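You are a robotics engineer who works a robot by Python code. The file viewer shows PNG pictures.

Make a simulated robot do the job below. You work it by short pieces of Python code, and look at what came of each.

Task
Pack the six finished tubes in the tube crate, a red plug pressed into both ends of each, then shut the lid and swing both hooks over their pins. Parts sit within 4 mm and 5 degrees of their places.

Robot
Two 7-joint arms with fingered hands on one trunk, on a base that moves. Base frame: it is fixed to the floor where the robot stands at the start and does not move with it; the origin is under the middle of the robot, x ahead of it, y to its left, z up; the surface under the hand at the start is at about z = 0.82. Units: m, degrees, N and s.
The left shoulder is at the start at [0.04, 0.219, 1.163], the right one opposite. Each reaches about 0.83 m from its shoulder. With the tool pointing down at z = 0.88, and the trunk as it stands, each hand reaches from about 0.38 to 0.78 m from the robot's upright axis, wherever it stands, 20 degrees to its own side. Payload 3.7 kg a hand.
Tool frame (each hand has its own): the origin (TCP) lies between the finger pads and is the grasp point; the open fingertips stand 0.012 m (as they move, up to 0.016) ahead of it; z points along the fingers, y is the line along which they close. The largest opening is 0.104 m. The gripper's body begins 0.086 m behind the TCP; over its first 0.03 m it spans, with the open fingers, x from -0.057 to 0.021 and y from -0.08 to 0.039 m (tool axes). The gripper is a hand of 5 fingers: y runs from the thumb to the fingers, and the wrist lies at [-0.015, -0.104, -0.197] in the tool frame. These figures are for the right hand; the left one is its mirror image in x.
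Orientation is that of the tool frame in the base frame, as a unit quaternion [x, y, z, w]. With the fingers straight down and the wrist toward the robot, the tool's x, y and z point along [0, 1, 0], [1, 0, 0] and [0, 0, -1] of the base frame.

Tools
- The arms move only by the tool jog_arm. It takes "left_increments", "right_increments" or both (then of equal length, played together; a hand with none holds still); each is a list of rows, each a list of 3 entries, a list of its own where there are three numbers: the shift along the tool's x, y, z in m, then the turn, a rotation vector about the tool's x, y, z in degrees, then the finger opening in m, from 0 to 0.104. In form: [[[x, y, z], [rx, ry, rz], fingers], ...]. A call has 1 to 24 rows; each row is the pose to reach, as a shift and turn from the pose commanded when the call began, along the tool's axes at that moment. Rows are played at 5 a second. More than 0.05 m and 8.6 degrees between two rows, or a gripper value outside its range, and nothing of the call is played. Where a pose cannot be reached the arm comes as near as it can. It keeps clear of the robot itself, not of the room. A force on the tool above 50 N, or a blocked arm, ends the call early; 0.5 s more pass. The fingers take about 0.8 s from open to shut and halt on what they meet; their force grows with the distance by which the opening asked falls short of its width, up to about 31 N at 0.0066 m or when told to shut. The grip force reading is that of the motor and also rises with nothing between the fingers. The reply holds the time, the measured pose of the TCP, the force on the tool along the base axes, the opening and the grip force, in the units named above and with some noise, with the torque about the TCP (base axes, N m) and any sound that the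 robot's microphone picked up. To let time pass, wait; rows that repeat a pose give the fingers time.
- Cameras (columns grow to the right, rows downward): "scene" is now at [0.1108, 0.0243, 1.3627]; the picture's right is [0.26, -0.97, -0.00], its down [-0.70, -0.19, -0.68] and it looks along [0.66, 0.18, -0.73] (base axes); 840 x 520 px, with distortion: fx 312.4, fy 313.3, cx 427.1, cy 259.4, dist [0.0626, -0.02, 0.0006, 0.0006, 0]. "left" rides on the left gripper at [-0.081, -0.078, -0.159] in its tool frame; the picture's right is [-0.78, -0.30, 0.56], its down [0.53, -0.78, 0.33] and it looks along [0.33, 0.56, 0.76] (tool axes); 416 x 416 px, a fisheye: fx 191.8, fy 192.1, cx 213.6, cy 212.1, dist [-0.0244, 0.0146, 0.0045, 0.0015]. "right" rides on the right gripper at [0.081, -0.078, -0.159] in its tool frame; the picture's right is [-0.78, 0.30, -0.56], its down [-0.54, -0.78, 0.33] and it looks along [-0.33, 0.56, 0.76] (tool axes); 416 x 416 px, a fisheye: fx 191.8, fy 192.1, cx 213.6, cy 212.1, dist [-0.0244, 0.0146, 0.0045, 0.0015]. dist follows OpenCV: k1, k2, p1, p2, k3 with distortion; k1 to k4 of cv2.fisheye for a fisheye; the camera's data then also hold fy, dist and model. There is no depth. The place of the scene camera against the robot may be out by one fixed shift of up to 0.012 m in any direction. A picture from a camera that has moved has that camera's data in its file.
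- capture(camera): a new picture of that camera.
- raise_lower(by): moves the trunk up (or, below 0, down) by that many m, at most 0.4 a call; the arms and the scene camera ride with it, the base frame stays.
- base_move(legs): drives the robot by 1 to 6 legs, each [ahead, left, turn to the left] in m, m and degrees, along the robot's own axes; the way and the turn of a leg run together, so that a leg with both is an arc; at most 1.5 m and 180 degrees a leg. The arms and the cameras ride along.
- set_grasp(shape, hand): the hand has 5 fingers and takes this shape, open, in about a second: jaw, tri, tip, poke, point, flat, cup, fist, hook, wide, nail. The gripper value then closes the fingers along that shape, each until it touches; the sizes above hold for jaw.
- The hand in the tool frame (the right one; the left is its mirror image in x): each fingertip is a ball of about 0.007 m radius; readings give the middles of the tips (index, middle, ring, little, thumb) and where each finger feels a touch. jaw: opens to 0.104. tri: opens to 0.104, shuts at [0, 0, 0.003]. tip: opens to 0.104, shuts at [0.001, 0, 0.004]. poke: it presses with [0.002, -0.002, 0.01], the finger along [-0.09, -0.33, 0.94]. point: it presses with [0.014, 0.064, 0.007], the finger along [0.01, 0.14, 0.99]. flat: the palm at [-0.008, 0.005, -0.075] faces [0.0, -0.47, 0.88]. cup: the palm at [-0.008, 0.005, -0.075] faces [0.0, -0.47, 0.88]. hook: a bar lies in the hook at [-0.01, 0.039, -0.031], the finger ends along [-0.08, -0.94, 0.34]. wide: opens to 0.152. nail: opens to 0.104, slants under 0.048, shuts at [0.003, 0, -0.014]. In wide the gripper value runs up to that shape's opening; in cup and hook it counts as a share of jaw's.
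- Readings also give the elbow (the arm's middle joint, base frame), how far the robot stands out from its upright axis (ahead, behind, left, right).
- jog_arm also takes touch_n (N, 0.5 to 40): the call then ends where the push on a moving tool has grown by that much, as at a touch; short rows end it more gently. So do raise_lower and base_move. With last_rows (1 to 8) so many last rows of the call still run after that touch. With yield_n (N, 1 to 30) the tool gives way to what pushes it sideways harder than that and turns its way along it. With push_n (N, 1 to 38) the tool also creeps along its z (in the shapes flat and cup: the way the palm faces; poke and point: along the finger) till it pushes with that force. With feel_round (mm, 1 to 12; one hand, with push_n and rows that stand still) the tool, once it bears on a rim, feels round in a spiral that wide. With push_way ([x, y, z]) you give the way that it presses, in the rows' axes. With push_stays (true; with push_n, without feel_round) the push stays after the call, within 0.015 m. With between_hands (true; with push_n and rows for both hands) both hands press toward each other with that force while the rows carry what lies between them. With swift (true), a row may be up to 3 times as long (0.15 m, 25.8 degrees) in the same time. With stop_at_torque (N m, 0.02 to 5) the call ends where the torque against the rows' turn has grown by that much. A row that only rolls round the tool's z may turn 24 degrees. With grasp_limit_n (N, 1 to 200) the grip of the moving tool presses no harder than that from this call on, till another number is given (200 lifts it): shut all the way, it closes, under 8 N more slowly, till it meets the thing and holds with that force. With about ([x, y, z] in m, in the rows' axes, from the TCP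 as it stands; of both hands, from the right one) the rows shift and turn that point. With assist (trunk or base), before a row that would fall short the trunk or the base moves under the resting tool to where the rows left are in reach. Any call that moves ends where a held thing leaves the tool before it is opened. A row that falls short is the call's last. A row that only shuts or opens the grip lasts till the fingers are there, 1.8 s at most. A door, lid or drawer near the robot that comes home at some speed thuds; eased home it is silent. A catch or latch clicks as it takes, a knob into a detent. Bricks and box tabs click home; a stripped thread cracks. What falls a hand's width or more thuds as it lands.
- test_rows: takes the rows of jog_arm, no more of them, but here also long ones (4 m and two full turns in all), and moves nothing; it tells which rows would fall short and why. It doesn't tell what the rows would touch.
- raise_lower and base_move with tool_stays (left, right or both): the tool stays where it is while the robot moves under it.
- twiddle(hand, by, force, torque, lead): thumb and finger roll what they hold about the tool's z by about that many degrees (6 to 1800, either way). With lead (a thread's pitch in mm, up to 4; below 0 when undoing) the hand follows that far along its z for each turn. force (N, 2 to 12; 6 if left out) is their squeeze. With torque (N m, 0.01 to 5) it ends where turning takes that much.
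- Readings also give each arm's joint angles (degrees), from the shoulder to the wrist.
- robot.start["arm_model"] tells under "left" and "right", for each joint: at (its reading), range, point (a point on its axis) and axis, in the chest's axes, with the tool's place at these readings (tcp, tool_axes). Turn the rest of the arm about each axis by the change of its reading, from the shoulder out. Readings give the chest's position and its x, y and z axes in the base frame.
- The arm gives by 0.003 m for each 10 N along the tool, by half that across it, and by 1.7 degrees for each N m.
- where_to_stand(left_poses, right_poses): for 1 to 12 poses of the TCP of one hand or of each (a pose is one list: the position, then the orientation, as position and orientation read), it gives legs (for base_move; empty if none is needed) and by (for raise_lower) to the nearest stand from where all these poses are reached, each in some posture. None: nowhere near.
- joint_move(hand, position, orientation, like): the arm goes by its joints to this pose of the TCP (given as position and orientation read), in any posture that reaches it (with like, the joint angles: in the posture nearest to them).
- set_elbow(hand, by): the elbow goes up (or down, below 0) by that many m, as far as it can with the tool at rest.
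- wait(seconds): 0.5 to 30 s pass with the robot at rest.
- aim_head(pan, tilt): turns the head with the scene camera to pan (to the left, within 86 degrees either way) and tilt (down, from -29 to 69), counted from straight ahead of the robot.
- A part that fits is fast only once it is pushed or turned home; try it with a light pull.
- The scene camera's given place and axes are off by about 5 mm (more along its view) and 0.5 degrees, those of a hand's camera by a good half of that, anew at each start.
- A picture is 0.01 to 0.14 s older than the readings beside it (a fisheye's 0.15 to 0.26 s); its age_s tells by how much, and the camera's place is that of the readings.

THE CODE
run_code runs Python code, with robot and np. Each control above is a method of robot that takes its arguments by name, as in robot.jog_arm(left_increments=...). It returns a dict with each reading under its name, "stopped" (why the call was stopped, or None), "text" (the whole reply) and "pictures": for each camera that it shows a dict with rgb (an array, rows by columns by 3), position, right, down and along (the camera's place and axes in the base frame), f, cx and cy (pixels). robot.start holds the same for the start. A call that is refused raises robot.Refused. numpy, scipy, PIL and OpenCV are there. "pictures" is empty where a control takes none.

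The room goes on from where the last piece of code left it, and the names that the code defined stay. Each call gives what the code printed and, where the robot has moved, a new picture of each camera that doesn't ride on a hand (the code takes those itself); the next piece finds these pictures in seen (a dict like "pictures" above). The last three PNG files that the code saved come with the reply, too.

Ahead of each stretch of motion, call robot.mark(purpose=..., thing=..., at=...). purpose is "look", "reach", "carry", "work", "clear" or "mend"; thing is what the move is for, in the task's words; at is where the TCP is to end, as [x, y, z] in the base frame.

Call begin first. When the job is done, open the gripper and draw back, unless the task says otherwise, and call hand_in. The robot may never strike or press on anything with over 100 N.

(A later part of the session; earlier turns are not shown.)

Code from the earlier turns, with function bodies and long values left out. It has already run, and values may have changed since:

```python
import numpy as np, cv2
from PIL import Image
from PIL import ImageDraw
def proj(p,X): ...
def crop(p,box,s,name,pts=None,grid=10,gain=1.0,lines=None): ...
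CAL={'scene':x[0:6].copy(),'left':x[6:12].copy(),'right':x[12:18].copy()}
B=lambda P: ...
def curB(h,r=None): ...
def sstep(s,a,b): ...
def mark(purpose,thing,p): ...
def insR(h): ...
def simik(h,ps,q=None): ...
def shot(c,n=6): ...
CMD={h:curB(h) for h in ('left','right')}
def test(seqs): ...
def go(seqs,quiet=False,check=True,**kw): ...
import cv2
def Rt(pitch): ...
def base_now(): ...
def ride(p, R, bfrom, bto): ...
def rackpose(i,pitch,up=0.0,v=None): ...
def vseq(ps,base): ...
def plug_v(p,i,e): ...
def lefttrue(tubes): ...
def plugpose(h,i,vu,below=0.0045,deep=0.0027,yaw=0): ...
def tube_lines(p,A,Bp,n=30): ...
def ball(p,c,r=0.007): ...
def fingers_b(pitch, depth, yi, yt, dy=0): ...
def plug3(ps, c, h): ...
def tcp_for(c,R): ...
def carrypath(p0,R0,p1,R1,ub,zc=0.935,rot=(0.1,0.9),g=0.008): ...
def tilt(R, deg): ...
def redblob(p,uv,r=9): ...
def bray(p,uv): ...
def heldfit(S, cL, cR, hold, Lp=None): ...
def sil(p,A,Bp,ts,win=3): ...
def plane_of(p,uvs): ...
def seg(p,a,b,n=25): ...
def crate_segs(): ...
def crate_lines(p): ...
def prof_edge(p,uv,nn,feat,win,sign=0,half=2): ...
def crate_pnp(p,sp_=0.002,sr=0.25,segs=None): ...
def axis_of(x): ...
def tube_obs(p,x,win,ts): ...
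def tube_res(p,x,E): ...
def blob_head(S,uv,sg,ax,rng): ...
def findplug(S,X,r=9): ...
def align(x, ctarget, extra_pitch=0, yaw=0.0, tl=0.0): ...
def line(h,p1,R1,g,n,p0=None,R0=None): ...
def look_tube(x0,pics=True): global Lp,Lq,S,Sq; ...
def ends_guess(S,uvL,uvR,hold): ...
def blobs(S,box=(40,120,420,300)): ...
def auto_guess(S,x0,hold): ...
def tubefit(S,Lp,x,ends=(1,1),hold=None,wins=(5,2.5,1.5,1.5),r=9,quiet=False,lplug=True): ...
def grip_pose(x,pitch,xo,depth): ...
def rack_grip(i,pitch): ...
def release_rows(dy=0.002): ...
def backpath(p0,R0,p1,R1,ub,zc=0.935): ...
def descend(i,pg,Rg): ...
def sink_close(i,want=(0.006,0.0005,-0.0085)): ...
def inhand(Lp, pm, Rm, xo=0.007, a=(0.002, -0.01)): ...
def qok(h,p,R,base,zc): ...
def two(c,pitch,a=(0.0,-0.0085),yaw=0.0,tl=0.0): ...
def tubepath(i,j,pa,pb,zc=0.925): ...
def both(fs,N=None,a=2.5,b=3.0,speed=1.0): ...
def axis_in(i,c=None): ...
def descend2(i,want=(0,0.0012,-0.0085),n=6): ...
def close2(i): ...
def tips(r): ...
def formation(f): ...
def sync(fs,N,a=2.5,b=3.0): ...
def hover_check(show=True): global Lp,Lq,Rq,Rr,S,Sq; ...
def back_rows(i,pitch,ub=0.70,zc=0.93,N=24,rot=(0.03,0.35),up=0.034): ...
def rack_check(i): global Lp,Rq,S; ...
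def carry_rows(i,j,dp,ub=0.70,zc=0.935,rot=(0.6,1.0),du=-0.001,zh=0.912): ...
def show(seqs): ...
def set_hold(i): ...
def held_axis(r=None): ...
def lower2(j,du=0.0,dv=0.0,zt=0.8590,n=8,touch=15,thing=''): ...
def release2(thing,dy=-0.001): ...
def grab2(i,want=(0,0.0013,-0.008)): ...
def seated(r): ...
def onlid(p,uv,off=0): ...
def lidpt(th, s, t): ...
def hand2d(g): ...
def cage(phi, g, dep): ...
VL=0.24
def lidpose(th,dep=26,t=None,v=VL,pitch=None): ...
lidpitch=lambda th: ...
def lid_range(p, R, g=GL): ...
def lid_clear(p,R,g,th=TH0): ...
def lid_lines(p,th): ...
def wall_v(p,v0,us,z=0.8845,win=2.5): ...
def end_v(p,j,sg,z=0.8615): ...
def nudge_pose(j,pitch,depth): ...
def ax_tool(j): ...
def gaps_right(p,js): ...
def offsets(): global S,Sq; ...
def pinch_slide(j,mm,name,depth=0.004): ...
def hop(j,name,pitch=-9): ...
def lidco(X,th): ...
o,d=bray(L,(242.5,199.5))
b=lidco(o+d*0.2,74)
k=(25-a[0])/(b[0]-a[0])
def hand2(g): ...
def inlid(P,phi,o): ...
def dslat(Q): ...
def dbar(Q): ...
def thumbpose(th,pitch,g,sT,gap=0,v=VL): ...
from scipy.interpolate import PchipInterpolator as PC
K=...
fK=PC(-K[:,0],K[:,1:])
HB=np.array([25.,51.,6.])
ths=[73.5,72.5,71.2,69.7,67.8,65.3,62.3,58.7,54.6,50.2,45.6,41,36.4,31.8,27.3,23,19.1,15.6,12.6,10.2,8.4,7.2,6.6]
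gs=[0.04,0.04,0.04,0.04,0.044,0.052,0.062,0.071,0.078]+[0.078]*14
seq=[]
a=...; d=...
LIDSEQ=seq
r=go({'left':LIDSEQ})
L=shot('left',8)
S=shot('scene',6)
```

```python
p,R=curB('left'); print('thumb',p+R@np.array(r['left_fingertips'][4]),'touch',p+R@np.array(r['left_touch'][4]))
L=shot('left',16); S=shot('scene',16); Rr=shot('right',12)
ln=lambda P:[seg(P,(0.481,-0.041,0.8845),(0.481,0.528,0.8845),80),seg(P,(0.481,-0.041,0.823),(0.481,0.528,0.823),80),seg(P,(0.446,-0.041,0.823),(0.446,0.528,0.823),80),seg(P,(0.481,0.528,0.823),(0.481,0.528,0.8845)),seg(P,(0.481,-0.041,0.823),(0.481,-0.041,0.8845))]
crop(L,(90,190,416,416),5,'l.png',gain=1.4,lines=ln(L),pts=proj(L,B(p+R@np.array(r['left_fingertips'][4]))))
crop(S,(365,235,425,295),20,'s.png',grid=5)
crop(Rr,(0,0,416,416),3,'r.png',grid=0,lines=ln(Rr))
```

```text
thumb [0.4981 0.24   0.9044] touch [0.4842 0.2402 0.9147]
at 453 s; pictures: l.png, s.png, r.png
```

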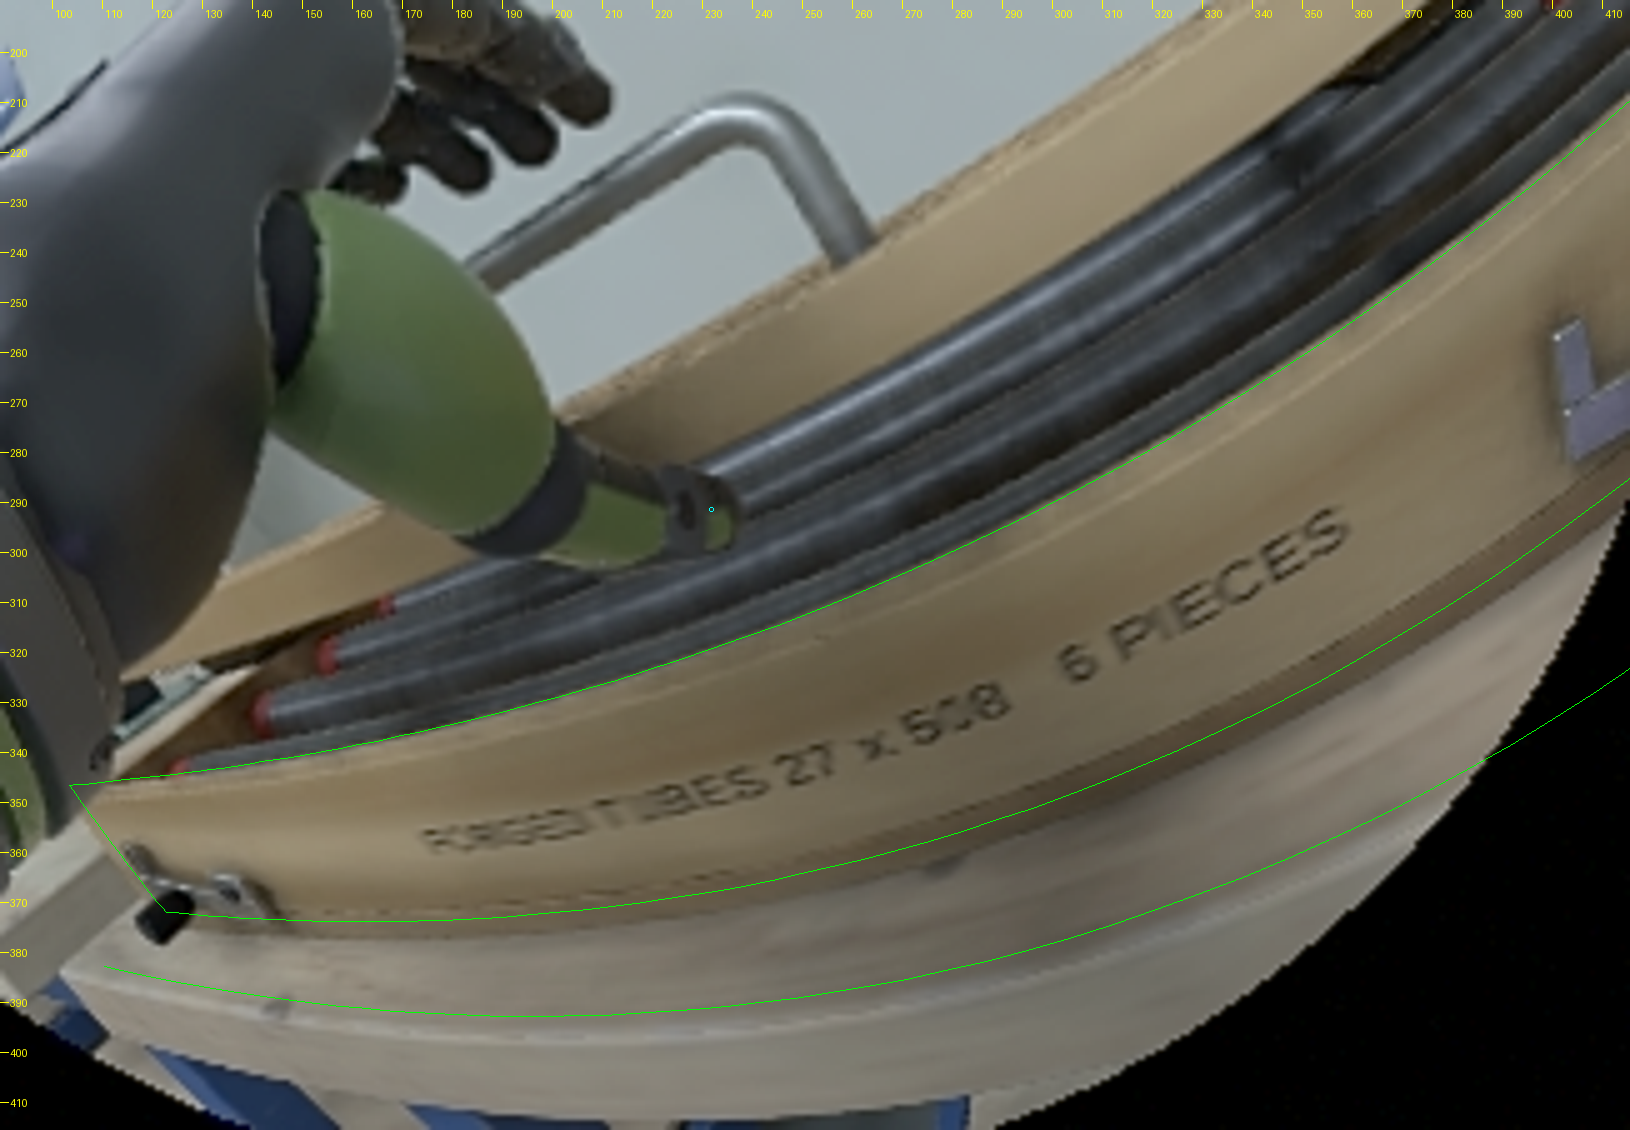

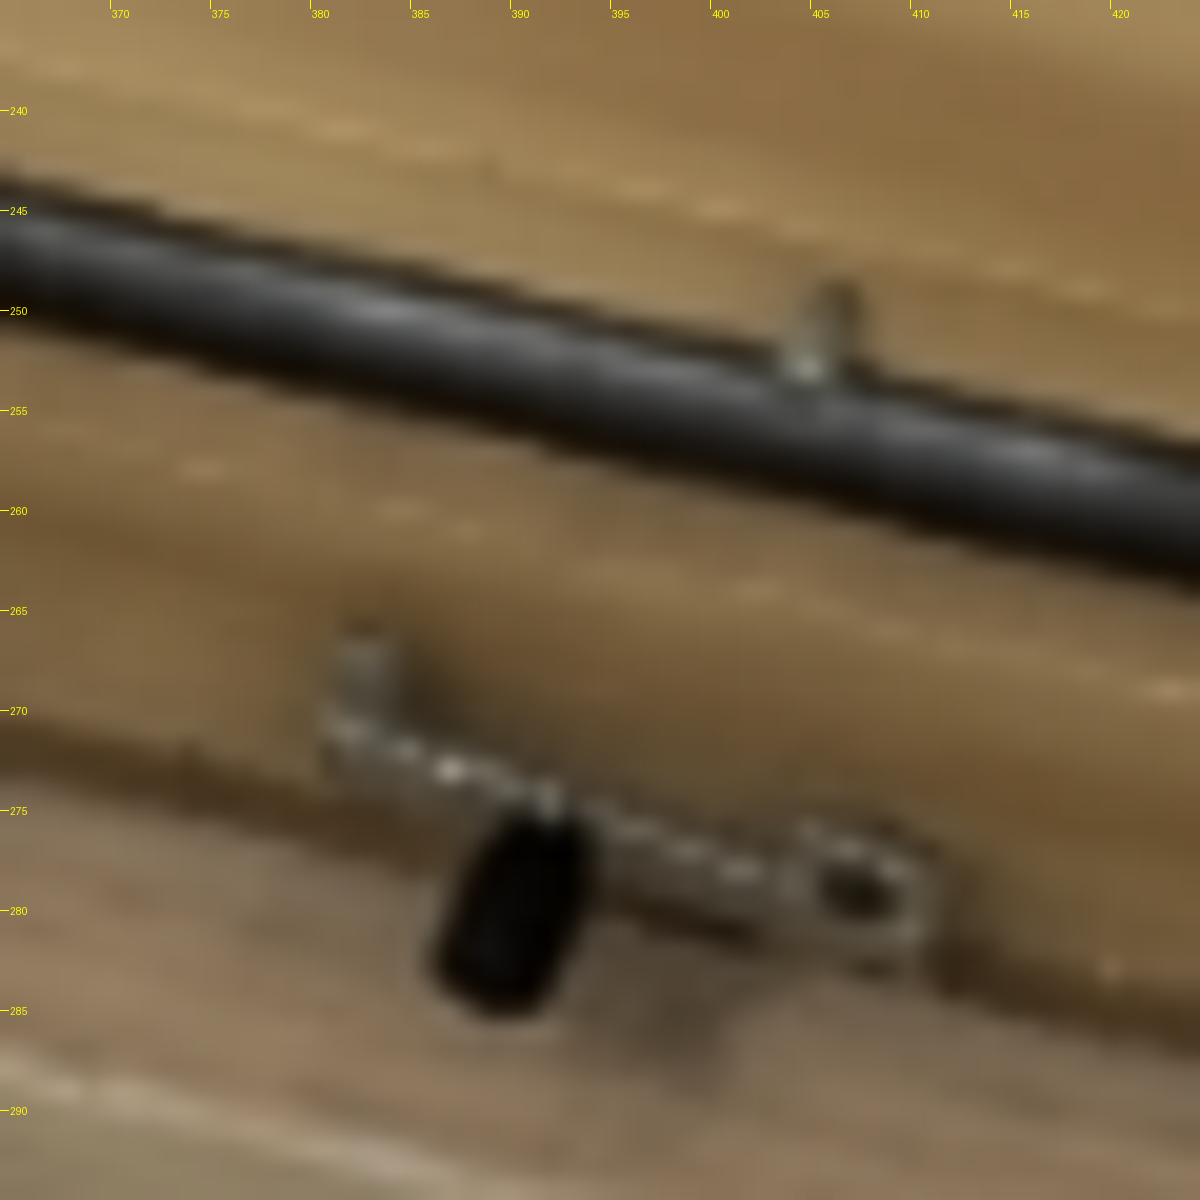

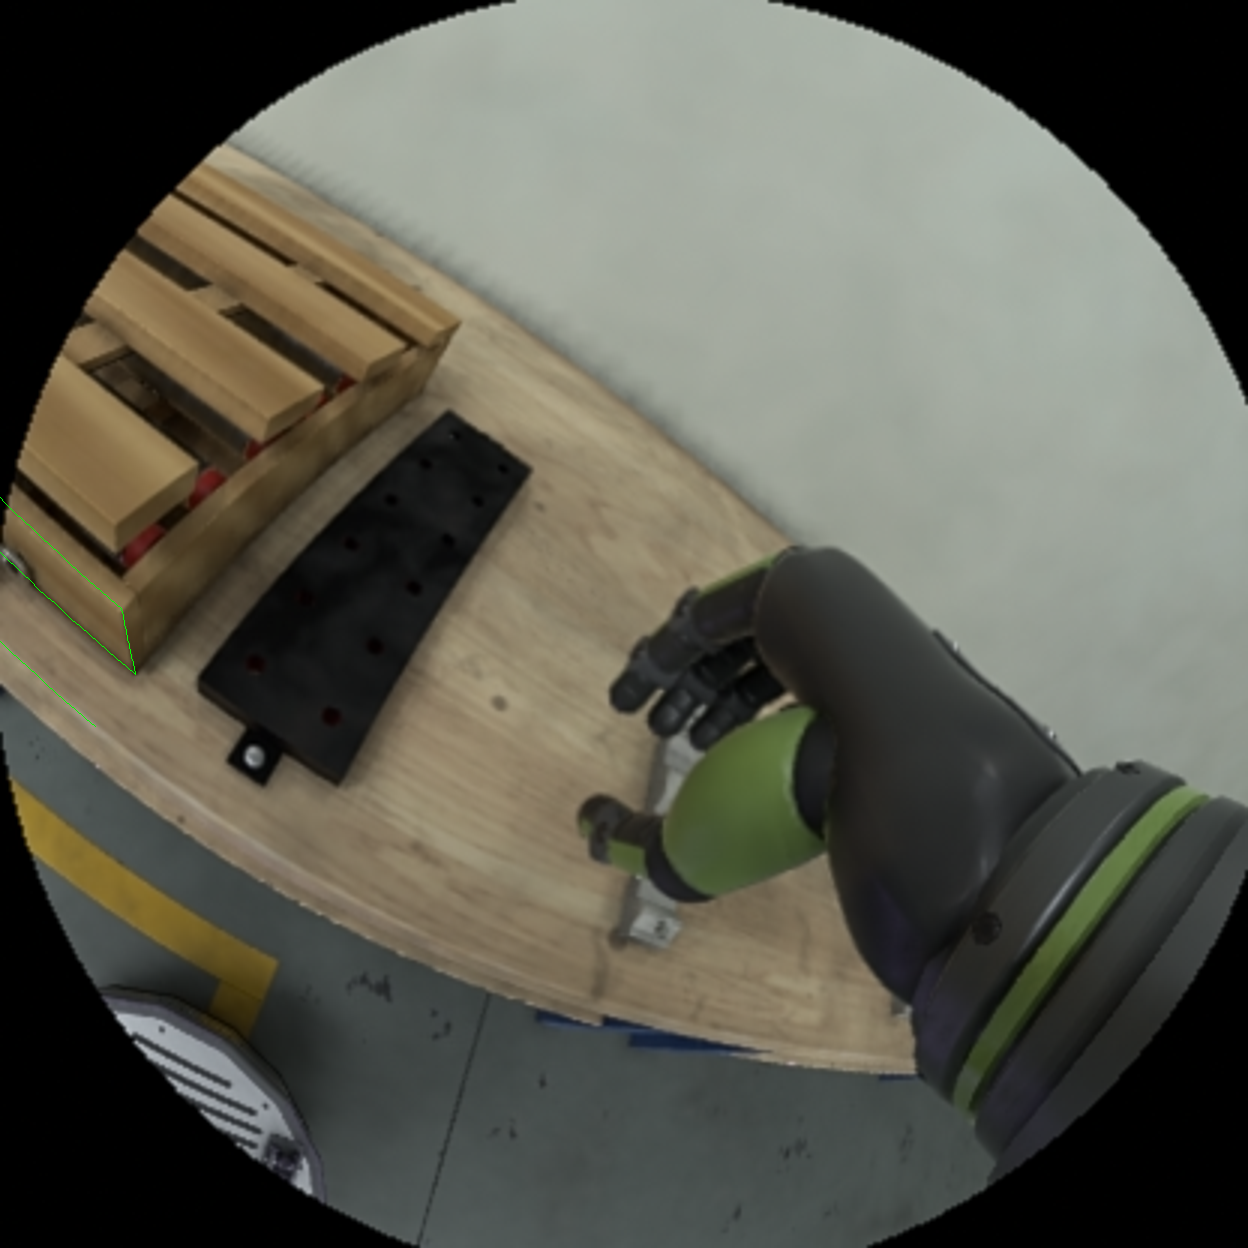

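```python
print(CAL)
from scipy.ndimage import map_coordinates, gaussian_filter1d
def zprof(P,u,v0,v1,zs,n=12):
    # colour profile over z on the plane u, averaged over v0..v1
    out=0
    for v in np.linspace(v0,v1,n):
        uv=proj(P,B(np.c_[np.full(len(zs),u),np.full(len(zs),v),zs]))
        out=out+np.stack([map_coordinates(P['rgb'][...,c].astype(float),[uv[:,1],uv[:,0]],order=1) for c in range(3)],1)
    return out/n
def front(P,u,vr,zr,s=4000,gain=1.3):
    vs=np.arange(vr[1],vr[0],-1/s); zs=np.arange(zr[1],zr[0],-1/s); V,Z=np.meshgrid(vs,zs)
    uv=proj(P,B(np.c_[np.full(V.size,u),V.ravel(),Z.ravel()])).astype(np.float32)
    im=cv2.remap(np.clip(255*(P['rgb']/255.)**(1/gain),0,255).astype(np.uint8),uv[:,0].reshape(V.shape),uv[:,1].reshape(V.shape),cv2.INTER_CUBIC)
    im=Image.fromarray(im); dr=ImageDraw.Draw(im); st=0.01 if s>=4000 else 0.02
    for v in np.arange(np.ceil(vr[0]/st)*st,vr[1],st):
        x=(vr[1]-v)*s; dr.line([x,0,x,8],fill=(255,255,0)); dr.text((x+2,8),'%d'%round(v*1000),fill=(255,255,0))
    for z in np.arange(np.ceil(zr[0]/0.01)*0.01,zr[1],0.01):
        y=(zr[1]-z)*s; dr.line([0,y,8,y],fill=(255,255,0)); dr.text((10,y-5),'%d'%round(z*1000),fill=(255,255,0))
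    return im
front(L,0.481,(0.0,0.56),(0.76,0.96),3200).save('l.png')
```

```text
{'scene': array([ 0.0038,  0.0018, -0.0003,  0.0045, -0.0115,  0.0026]), 'left': array([ 0.0026,  0.0013,  0.0008, -0.0012,  0.001 , -0.0004]), 'right': array([ 0.0032, -0.0034,  0.0018,  0.0037, -0.001 , -0.0075])}
at 453 s; pictures: l.png
```

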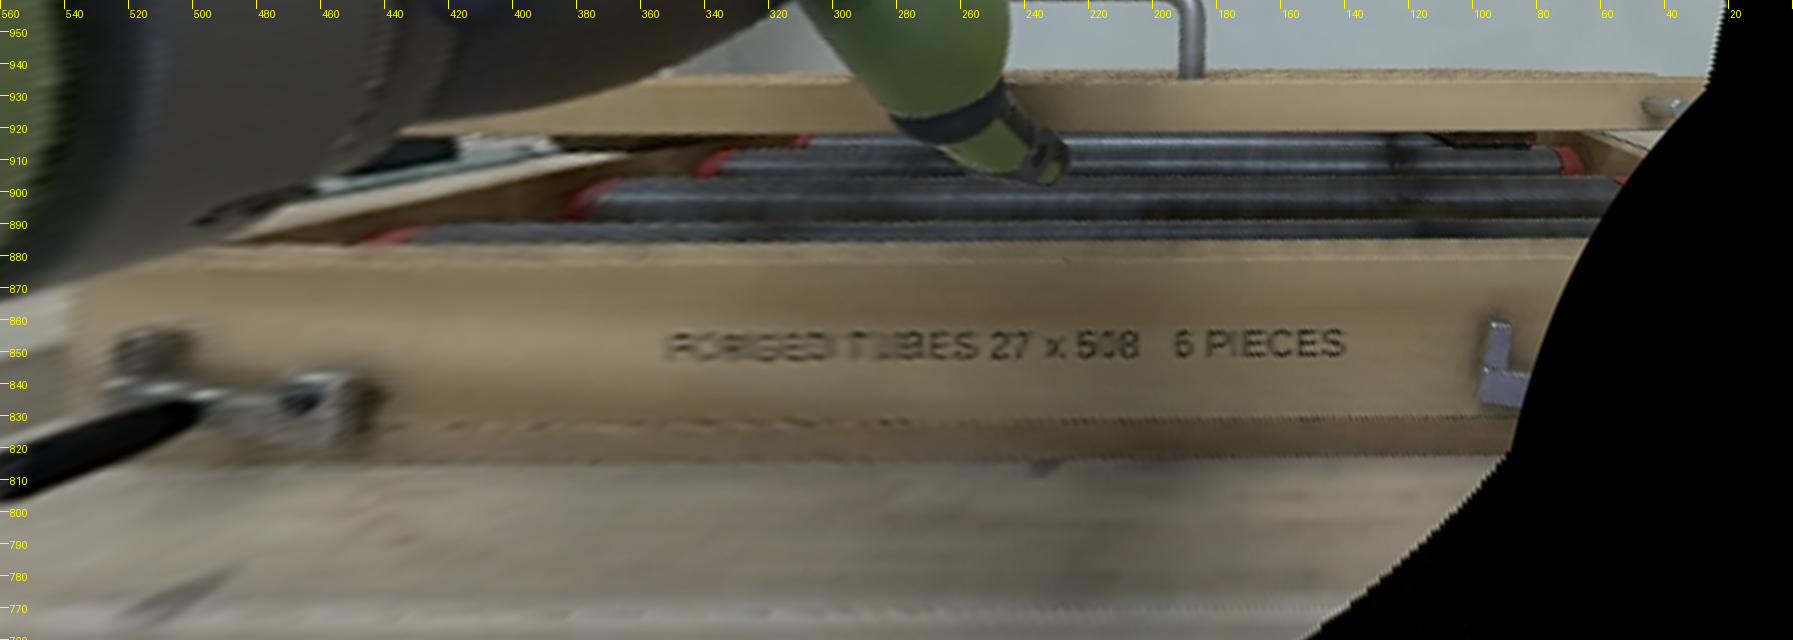

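```python
p,R=curB('left'); th0=p+R@np.array(r['left_fingertips'][4]); pc,Rc=CMD['left']
T=[(0.4962,0.9015),(0.4932,0.8975),(0.4895,0.8933),(0.4858,0.8900),(0.4822,0.8876),(0.4792,0.8862),(0.4768,0.8848),(0.4752,0.8832),(0.4740,0.8814),(0.4731,0.8795),(0.4721,0.8778),(0.4700,0.8768),(0.4660,0.8765),(0.4620,0.8768)]
# the hand springs up about 1 mm as the lid's weight leaves it
seq=[(pc+np.array([u-th0[0],0,z-th0[2]-0.001*sstep(i,6,11)]),Rc,0.078) for i,(u,z) in enumerate(T)]
mark('work','lid',seq[-1][0])
r=go({'left':seq},touch_n=14)
print(r['left_fingertips'],r.get('left_touch'))
L=shot('left',12); S=shot('scene',12); Rr=shot('right',8)
front(L,0.481,(0.0,0.56),(0.76,0.96),3200).save('l.png')
crop(S,(150,100,550,340),4,'s.png')
crop(Rr,(0,60,200,260),6,'r.png')
```

```text
L p[0.4794 0.2398 0.9212] F[-0.5  0.1  1. ] T[ 0.01 -0.01 -0.01] gap 0.0767 gf 0.0 elbow[0.09 0.4  1.11] q[  9  84 -59 118 -73 -63 141]
  t 456.4 chest z 1.1614 stopped: None ["left joints allow a turn about the tool's z of: [170.0, -160.0]", 'heard: thud']
[[-0.0057, 0.0465, 0.0039], [0.0112, 0.0462, 0.0043], [0.0274, 0.0461, -0.0002], [0.0414, 0.047, -0.0145], [-0.0006, -0.0467, 0.0037]] None
at 456 s; pictures: scene, l.png, s.png, r.png
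```

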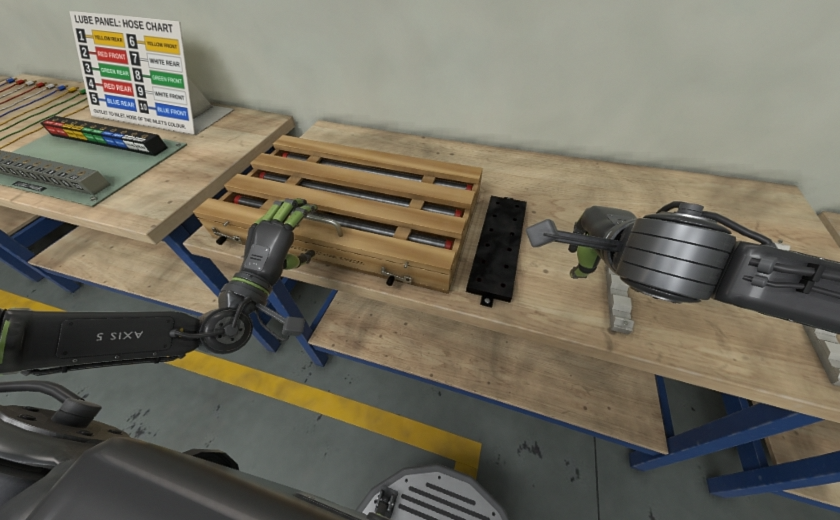

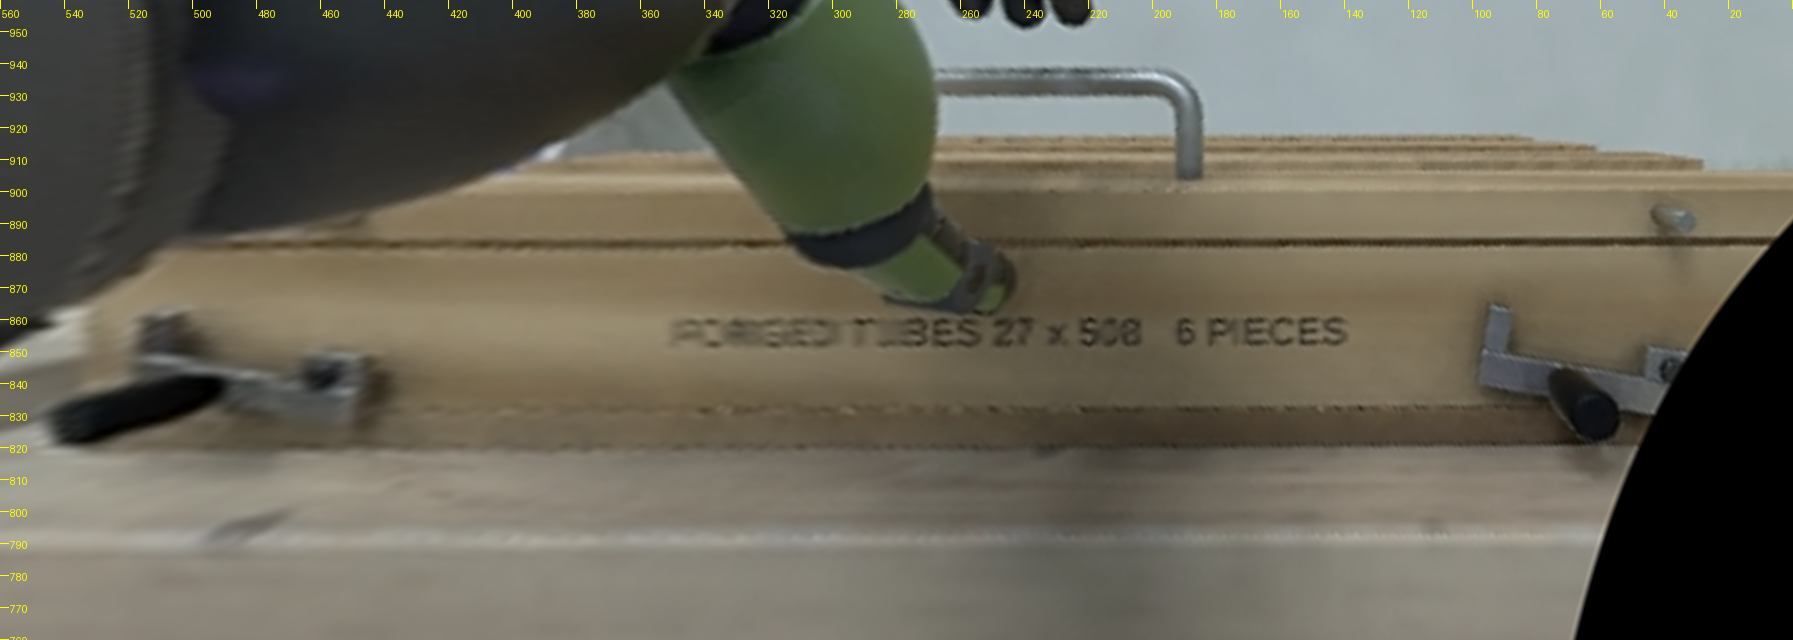

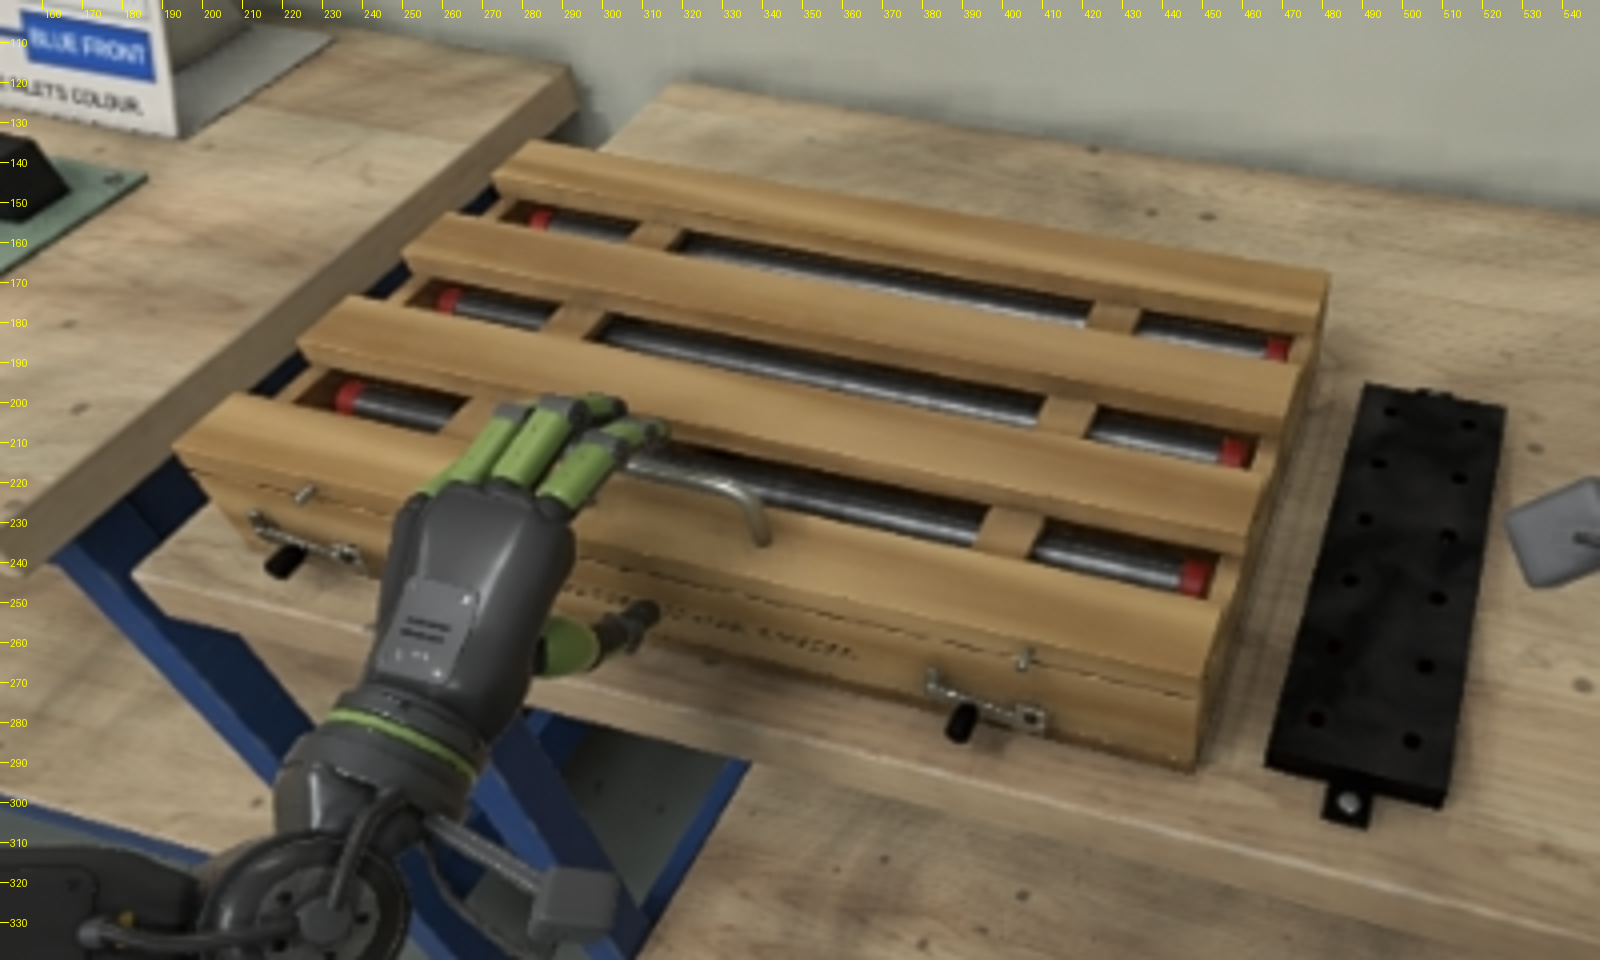

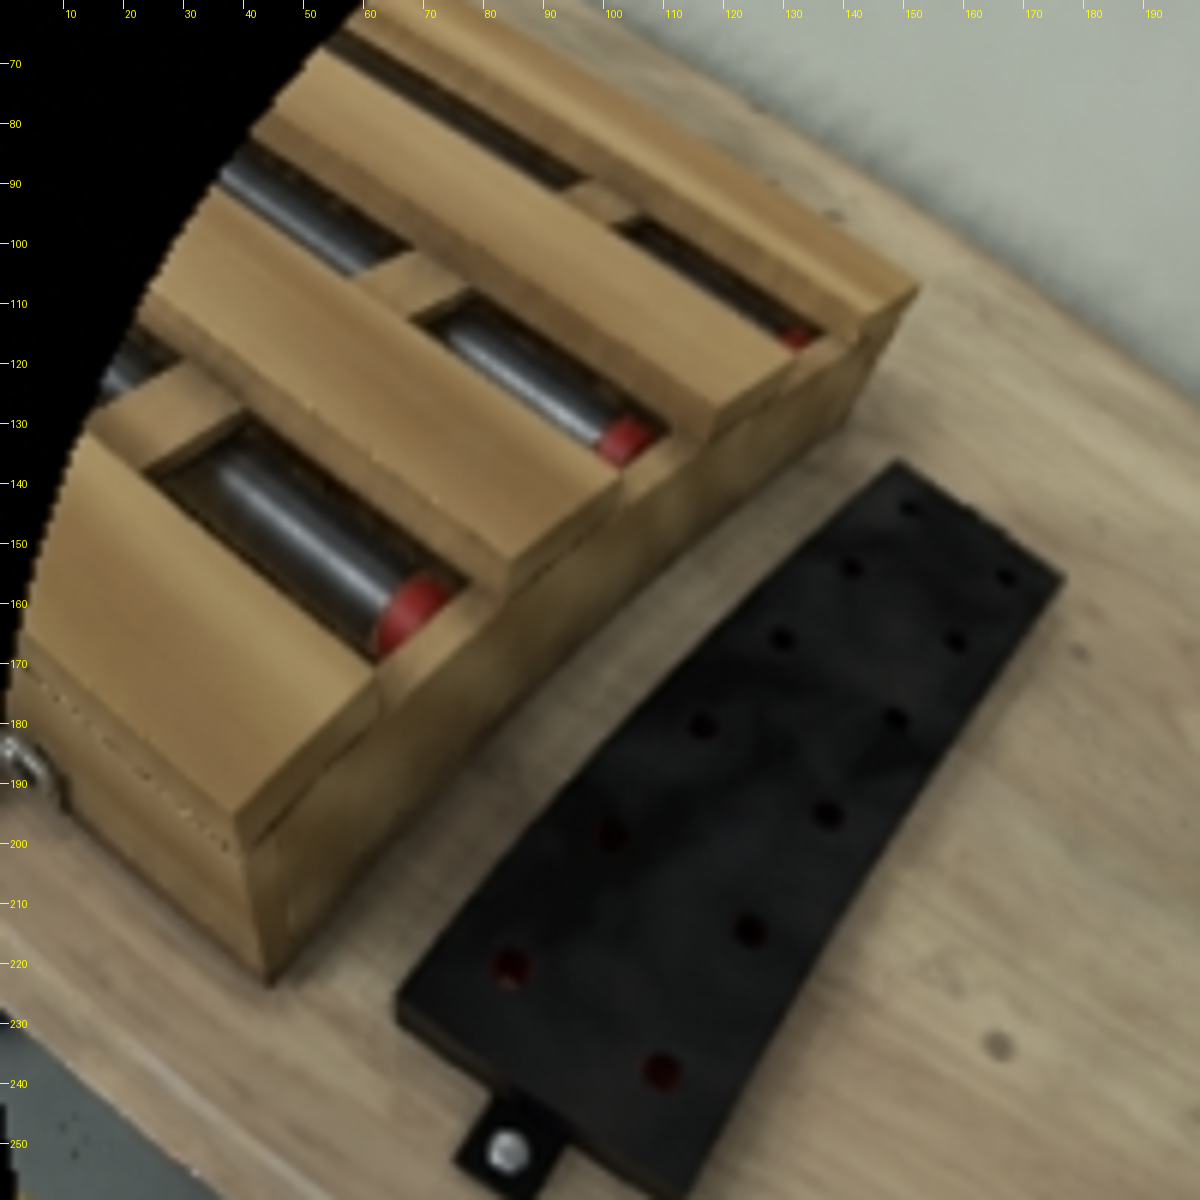

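```python
L=shot('left',24); S=shot('scene',24); Rr=shot('right',16)
HK=dict(L=L,S=S,R=Rr)
crop(L,(355,170,416,290),12,'l.png',gain=1.3,grid=5)
crop(L,(105,310,165,370),16,'l2.png',gain=1.3,grid=5)
a=crop(S,(370,250,420,295),18,None,grid=5); b=crop(S,(200,210,250,255),18,None,grid=5)
im=Image.new('RGB',(1810,810)); im.paste(b,(0,0)); im.paste(a,(910,0)); im.save('s.png')
```

```text
at 456 s; pictures: l.png, l2.png, s.png
```

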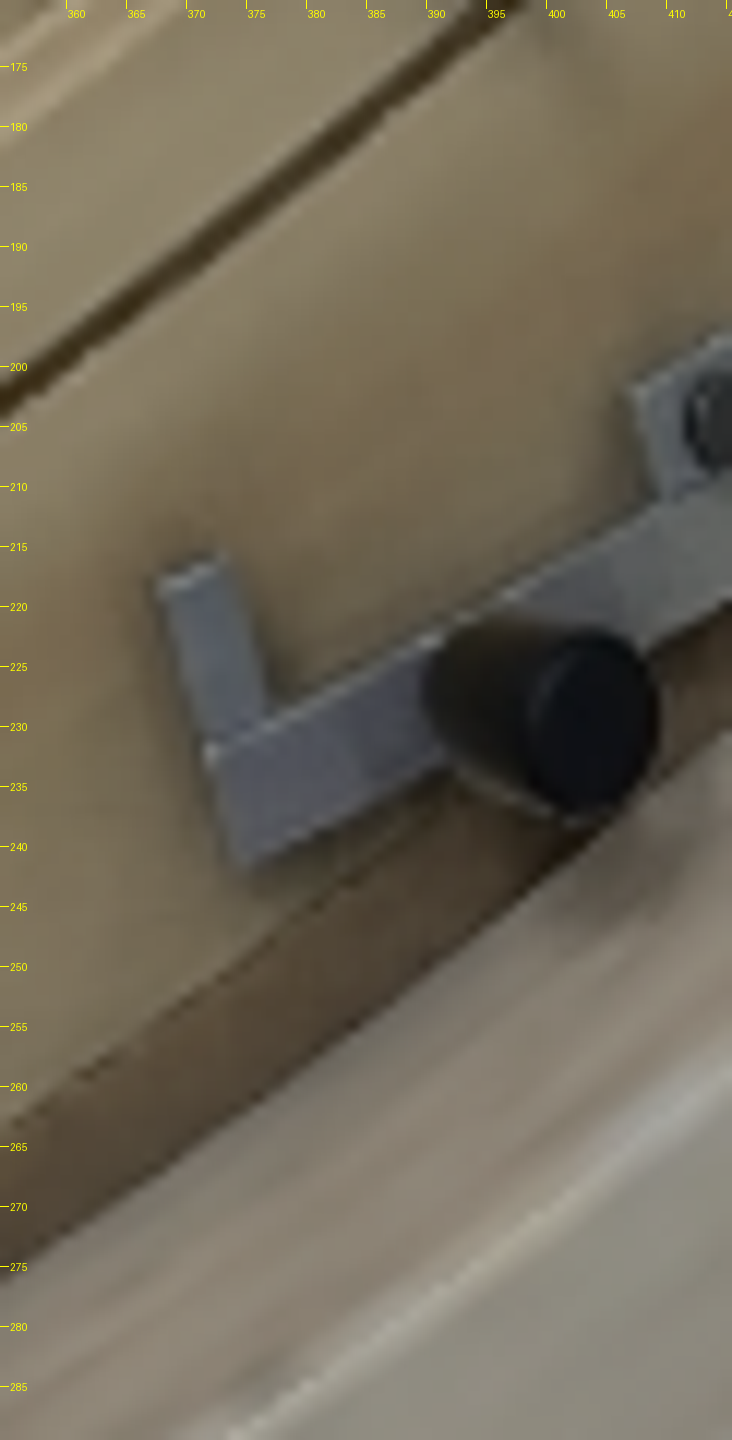

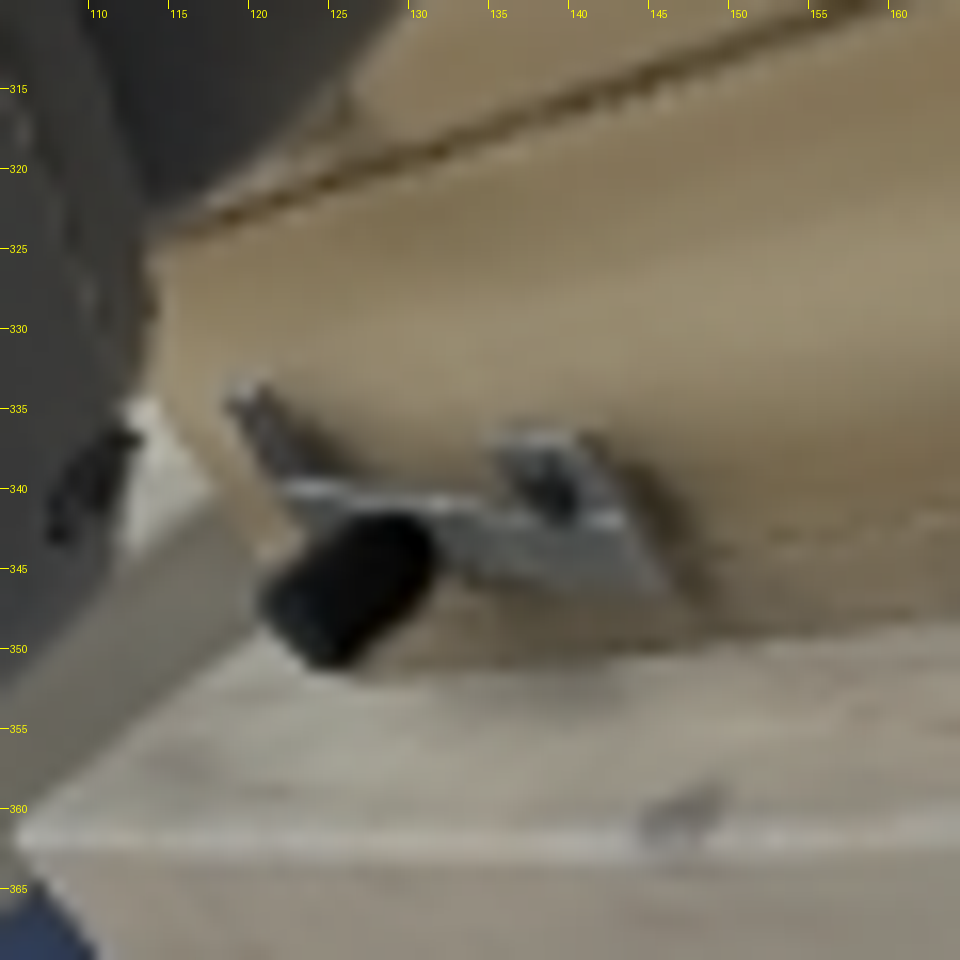

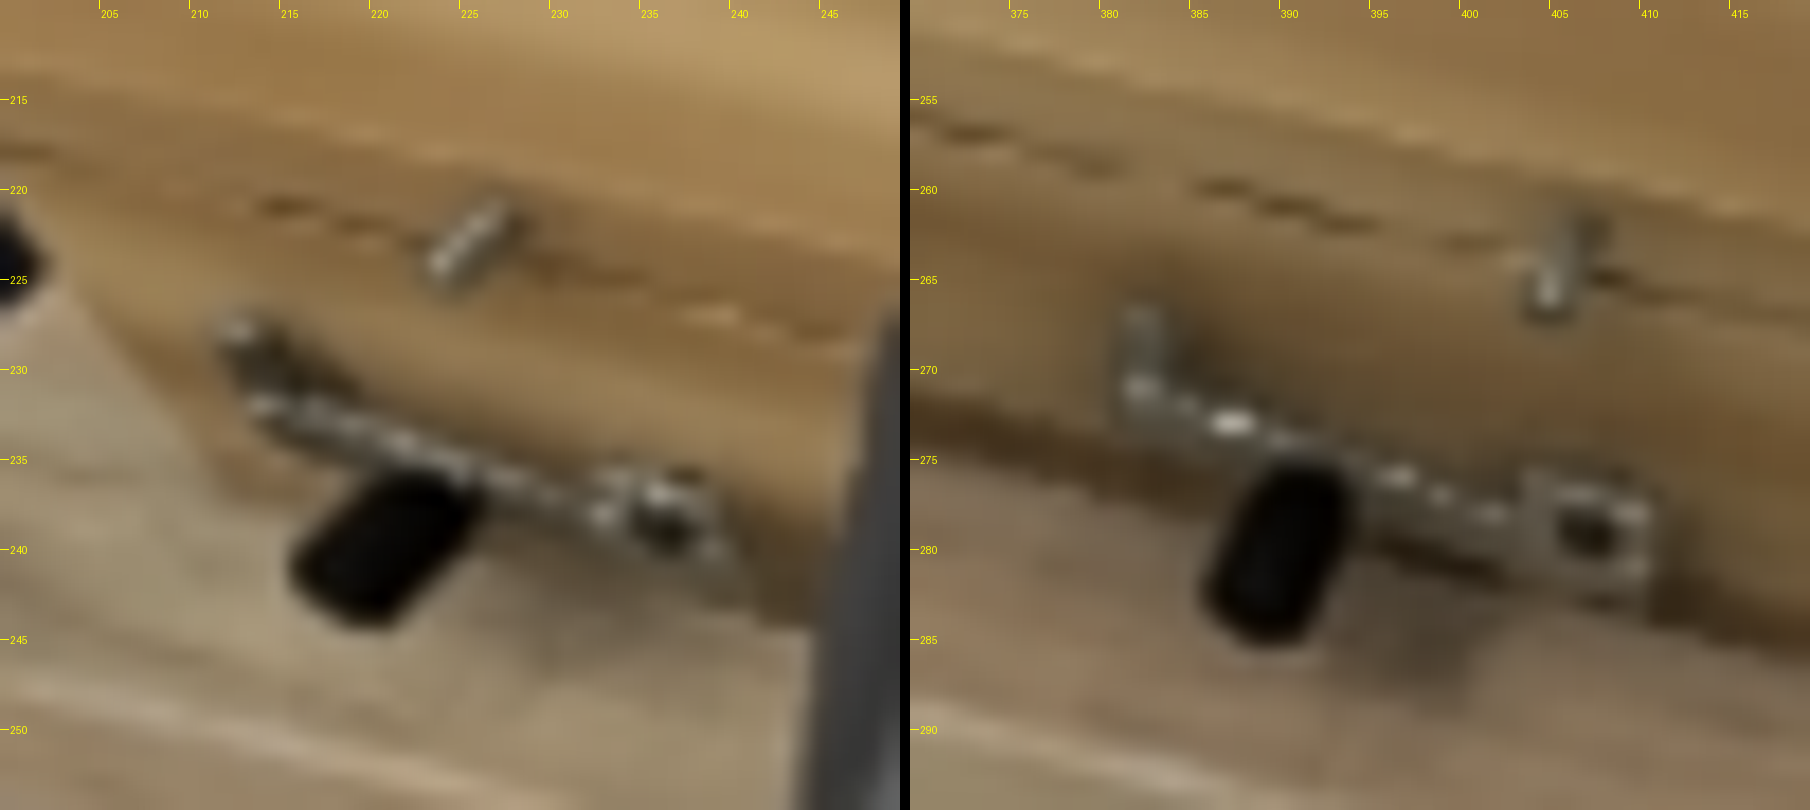

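```python
def onu(P,uv,u):
    o,d=bray(P,uv); return o+d*(u-o[0])/d[0]
a=front(L,0.4755,(0.015,0.115),(0.81,0.91),9000); b=front(L,0.481,(0.015,0.115),(0.81,0.91),9000)
im=Image.new('RGB',(1810,900)); im.paste(a,(0,0)); im.paste(b,(910,0)); im.save('l.png')
a=front(S,0.4755,(0.015,0.115),(0.81,0.91),9000); b=front(S,0.4755,(0.415,0.515),(0.81,0.91),9000)
im=Image.new('RGB',(1810,900)); im.paste(b,(0,0)); im.paste(a,(910,0)); im.save('s.png')
crop(L,(365,125,416,185),16,'l2.png',gain=1.3,grid=5)
def tri2(obs):
    A=0; bb=0
    for P,uv in obs:
        o,d=bray(P,uv); d=d/np.linalg.norm(d); M=np.eye(3)-np.outer(d,d); A=A+M; bb=bb+M@o
    X=np.linalg.solve(A,bb); return X.round(4),[np.round(proj(P,B(X))[0]-uv,1) for P,uv in obs]
print('knob end R',tri2([(L,(404.1,229.7)),(S,(388.7,283.2))]))
print('nose top R',tri2([(L,(370.4,217.3)),(S,(382.4,267.2))]))
print('screw R',tri2([(L,(414.9,204.5)),(S,(407.2,279.3))]))
print('knob end L',tri2([(L,(123.2,348.8)),(S,(218.6,242.2))]))
print('screw L',tri2([(L,(138.7,339.7)),(S,(236.3,238.7))]))
print('nose top L',tri2([(L,(119.6,334.3)),(S,(212.7,228.2))]))
print(bray(L,(200,200))[0],bray(S,(200,200))[0])
```

```text
knob end R (array([0.4578, 0.0741, 0.8435]), [array([-0.8, -0.3]), array([0.1, 0.4])])
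nose top R (array([0.4772, 0.0929, 0.8655]), [array([-0.5, -0.1]), array([0.1, 0.2])])
screw R (array([0.4756, 0.0408, 0.8469]), [array([-0.5, -0.1]), array([0.1, 0.2])])
knob end L (array([0.4551, 0.4773, 0.8435]), [array([ 0.7, -0.6]), array([-0.7,  0.5])])
screw L (array([0.4733, 0.4433, 0.8476]), [array([ 0.5, -0.3]), array([-0.4,  0.2])])
nose top L (array([0.4744, 0.4949, 0.8643]), [array([ 0.4, -0.3]), array([-0.4,  0.3])])
[0.3044 0.1552 0.9267] [ 0.1281 -0.1123  1.3549]
at 456 s; pictures: l.png, s.png, l2.png
```

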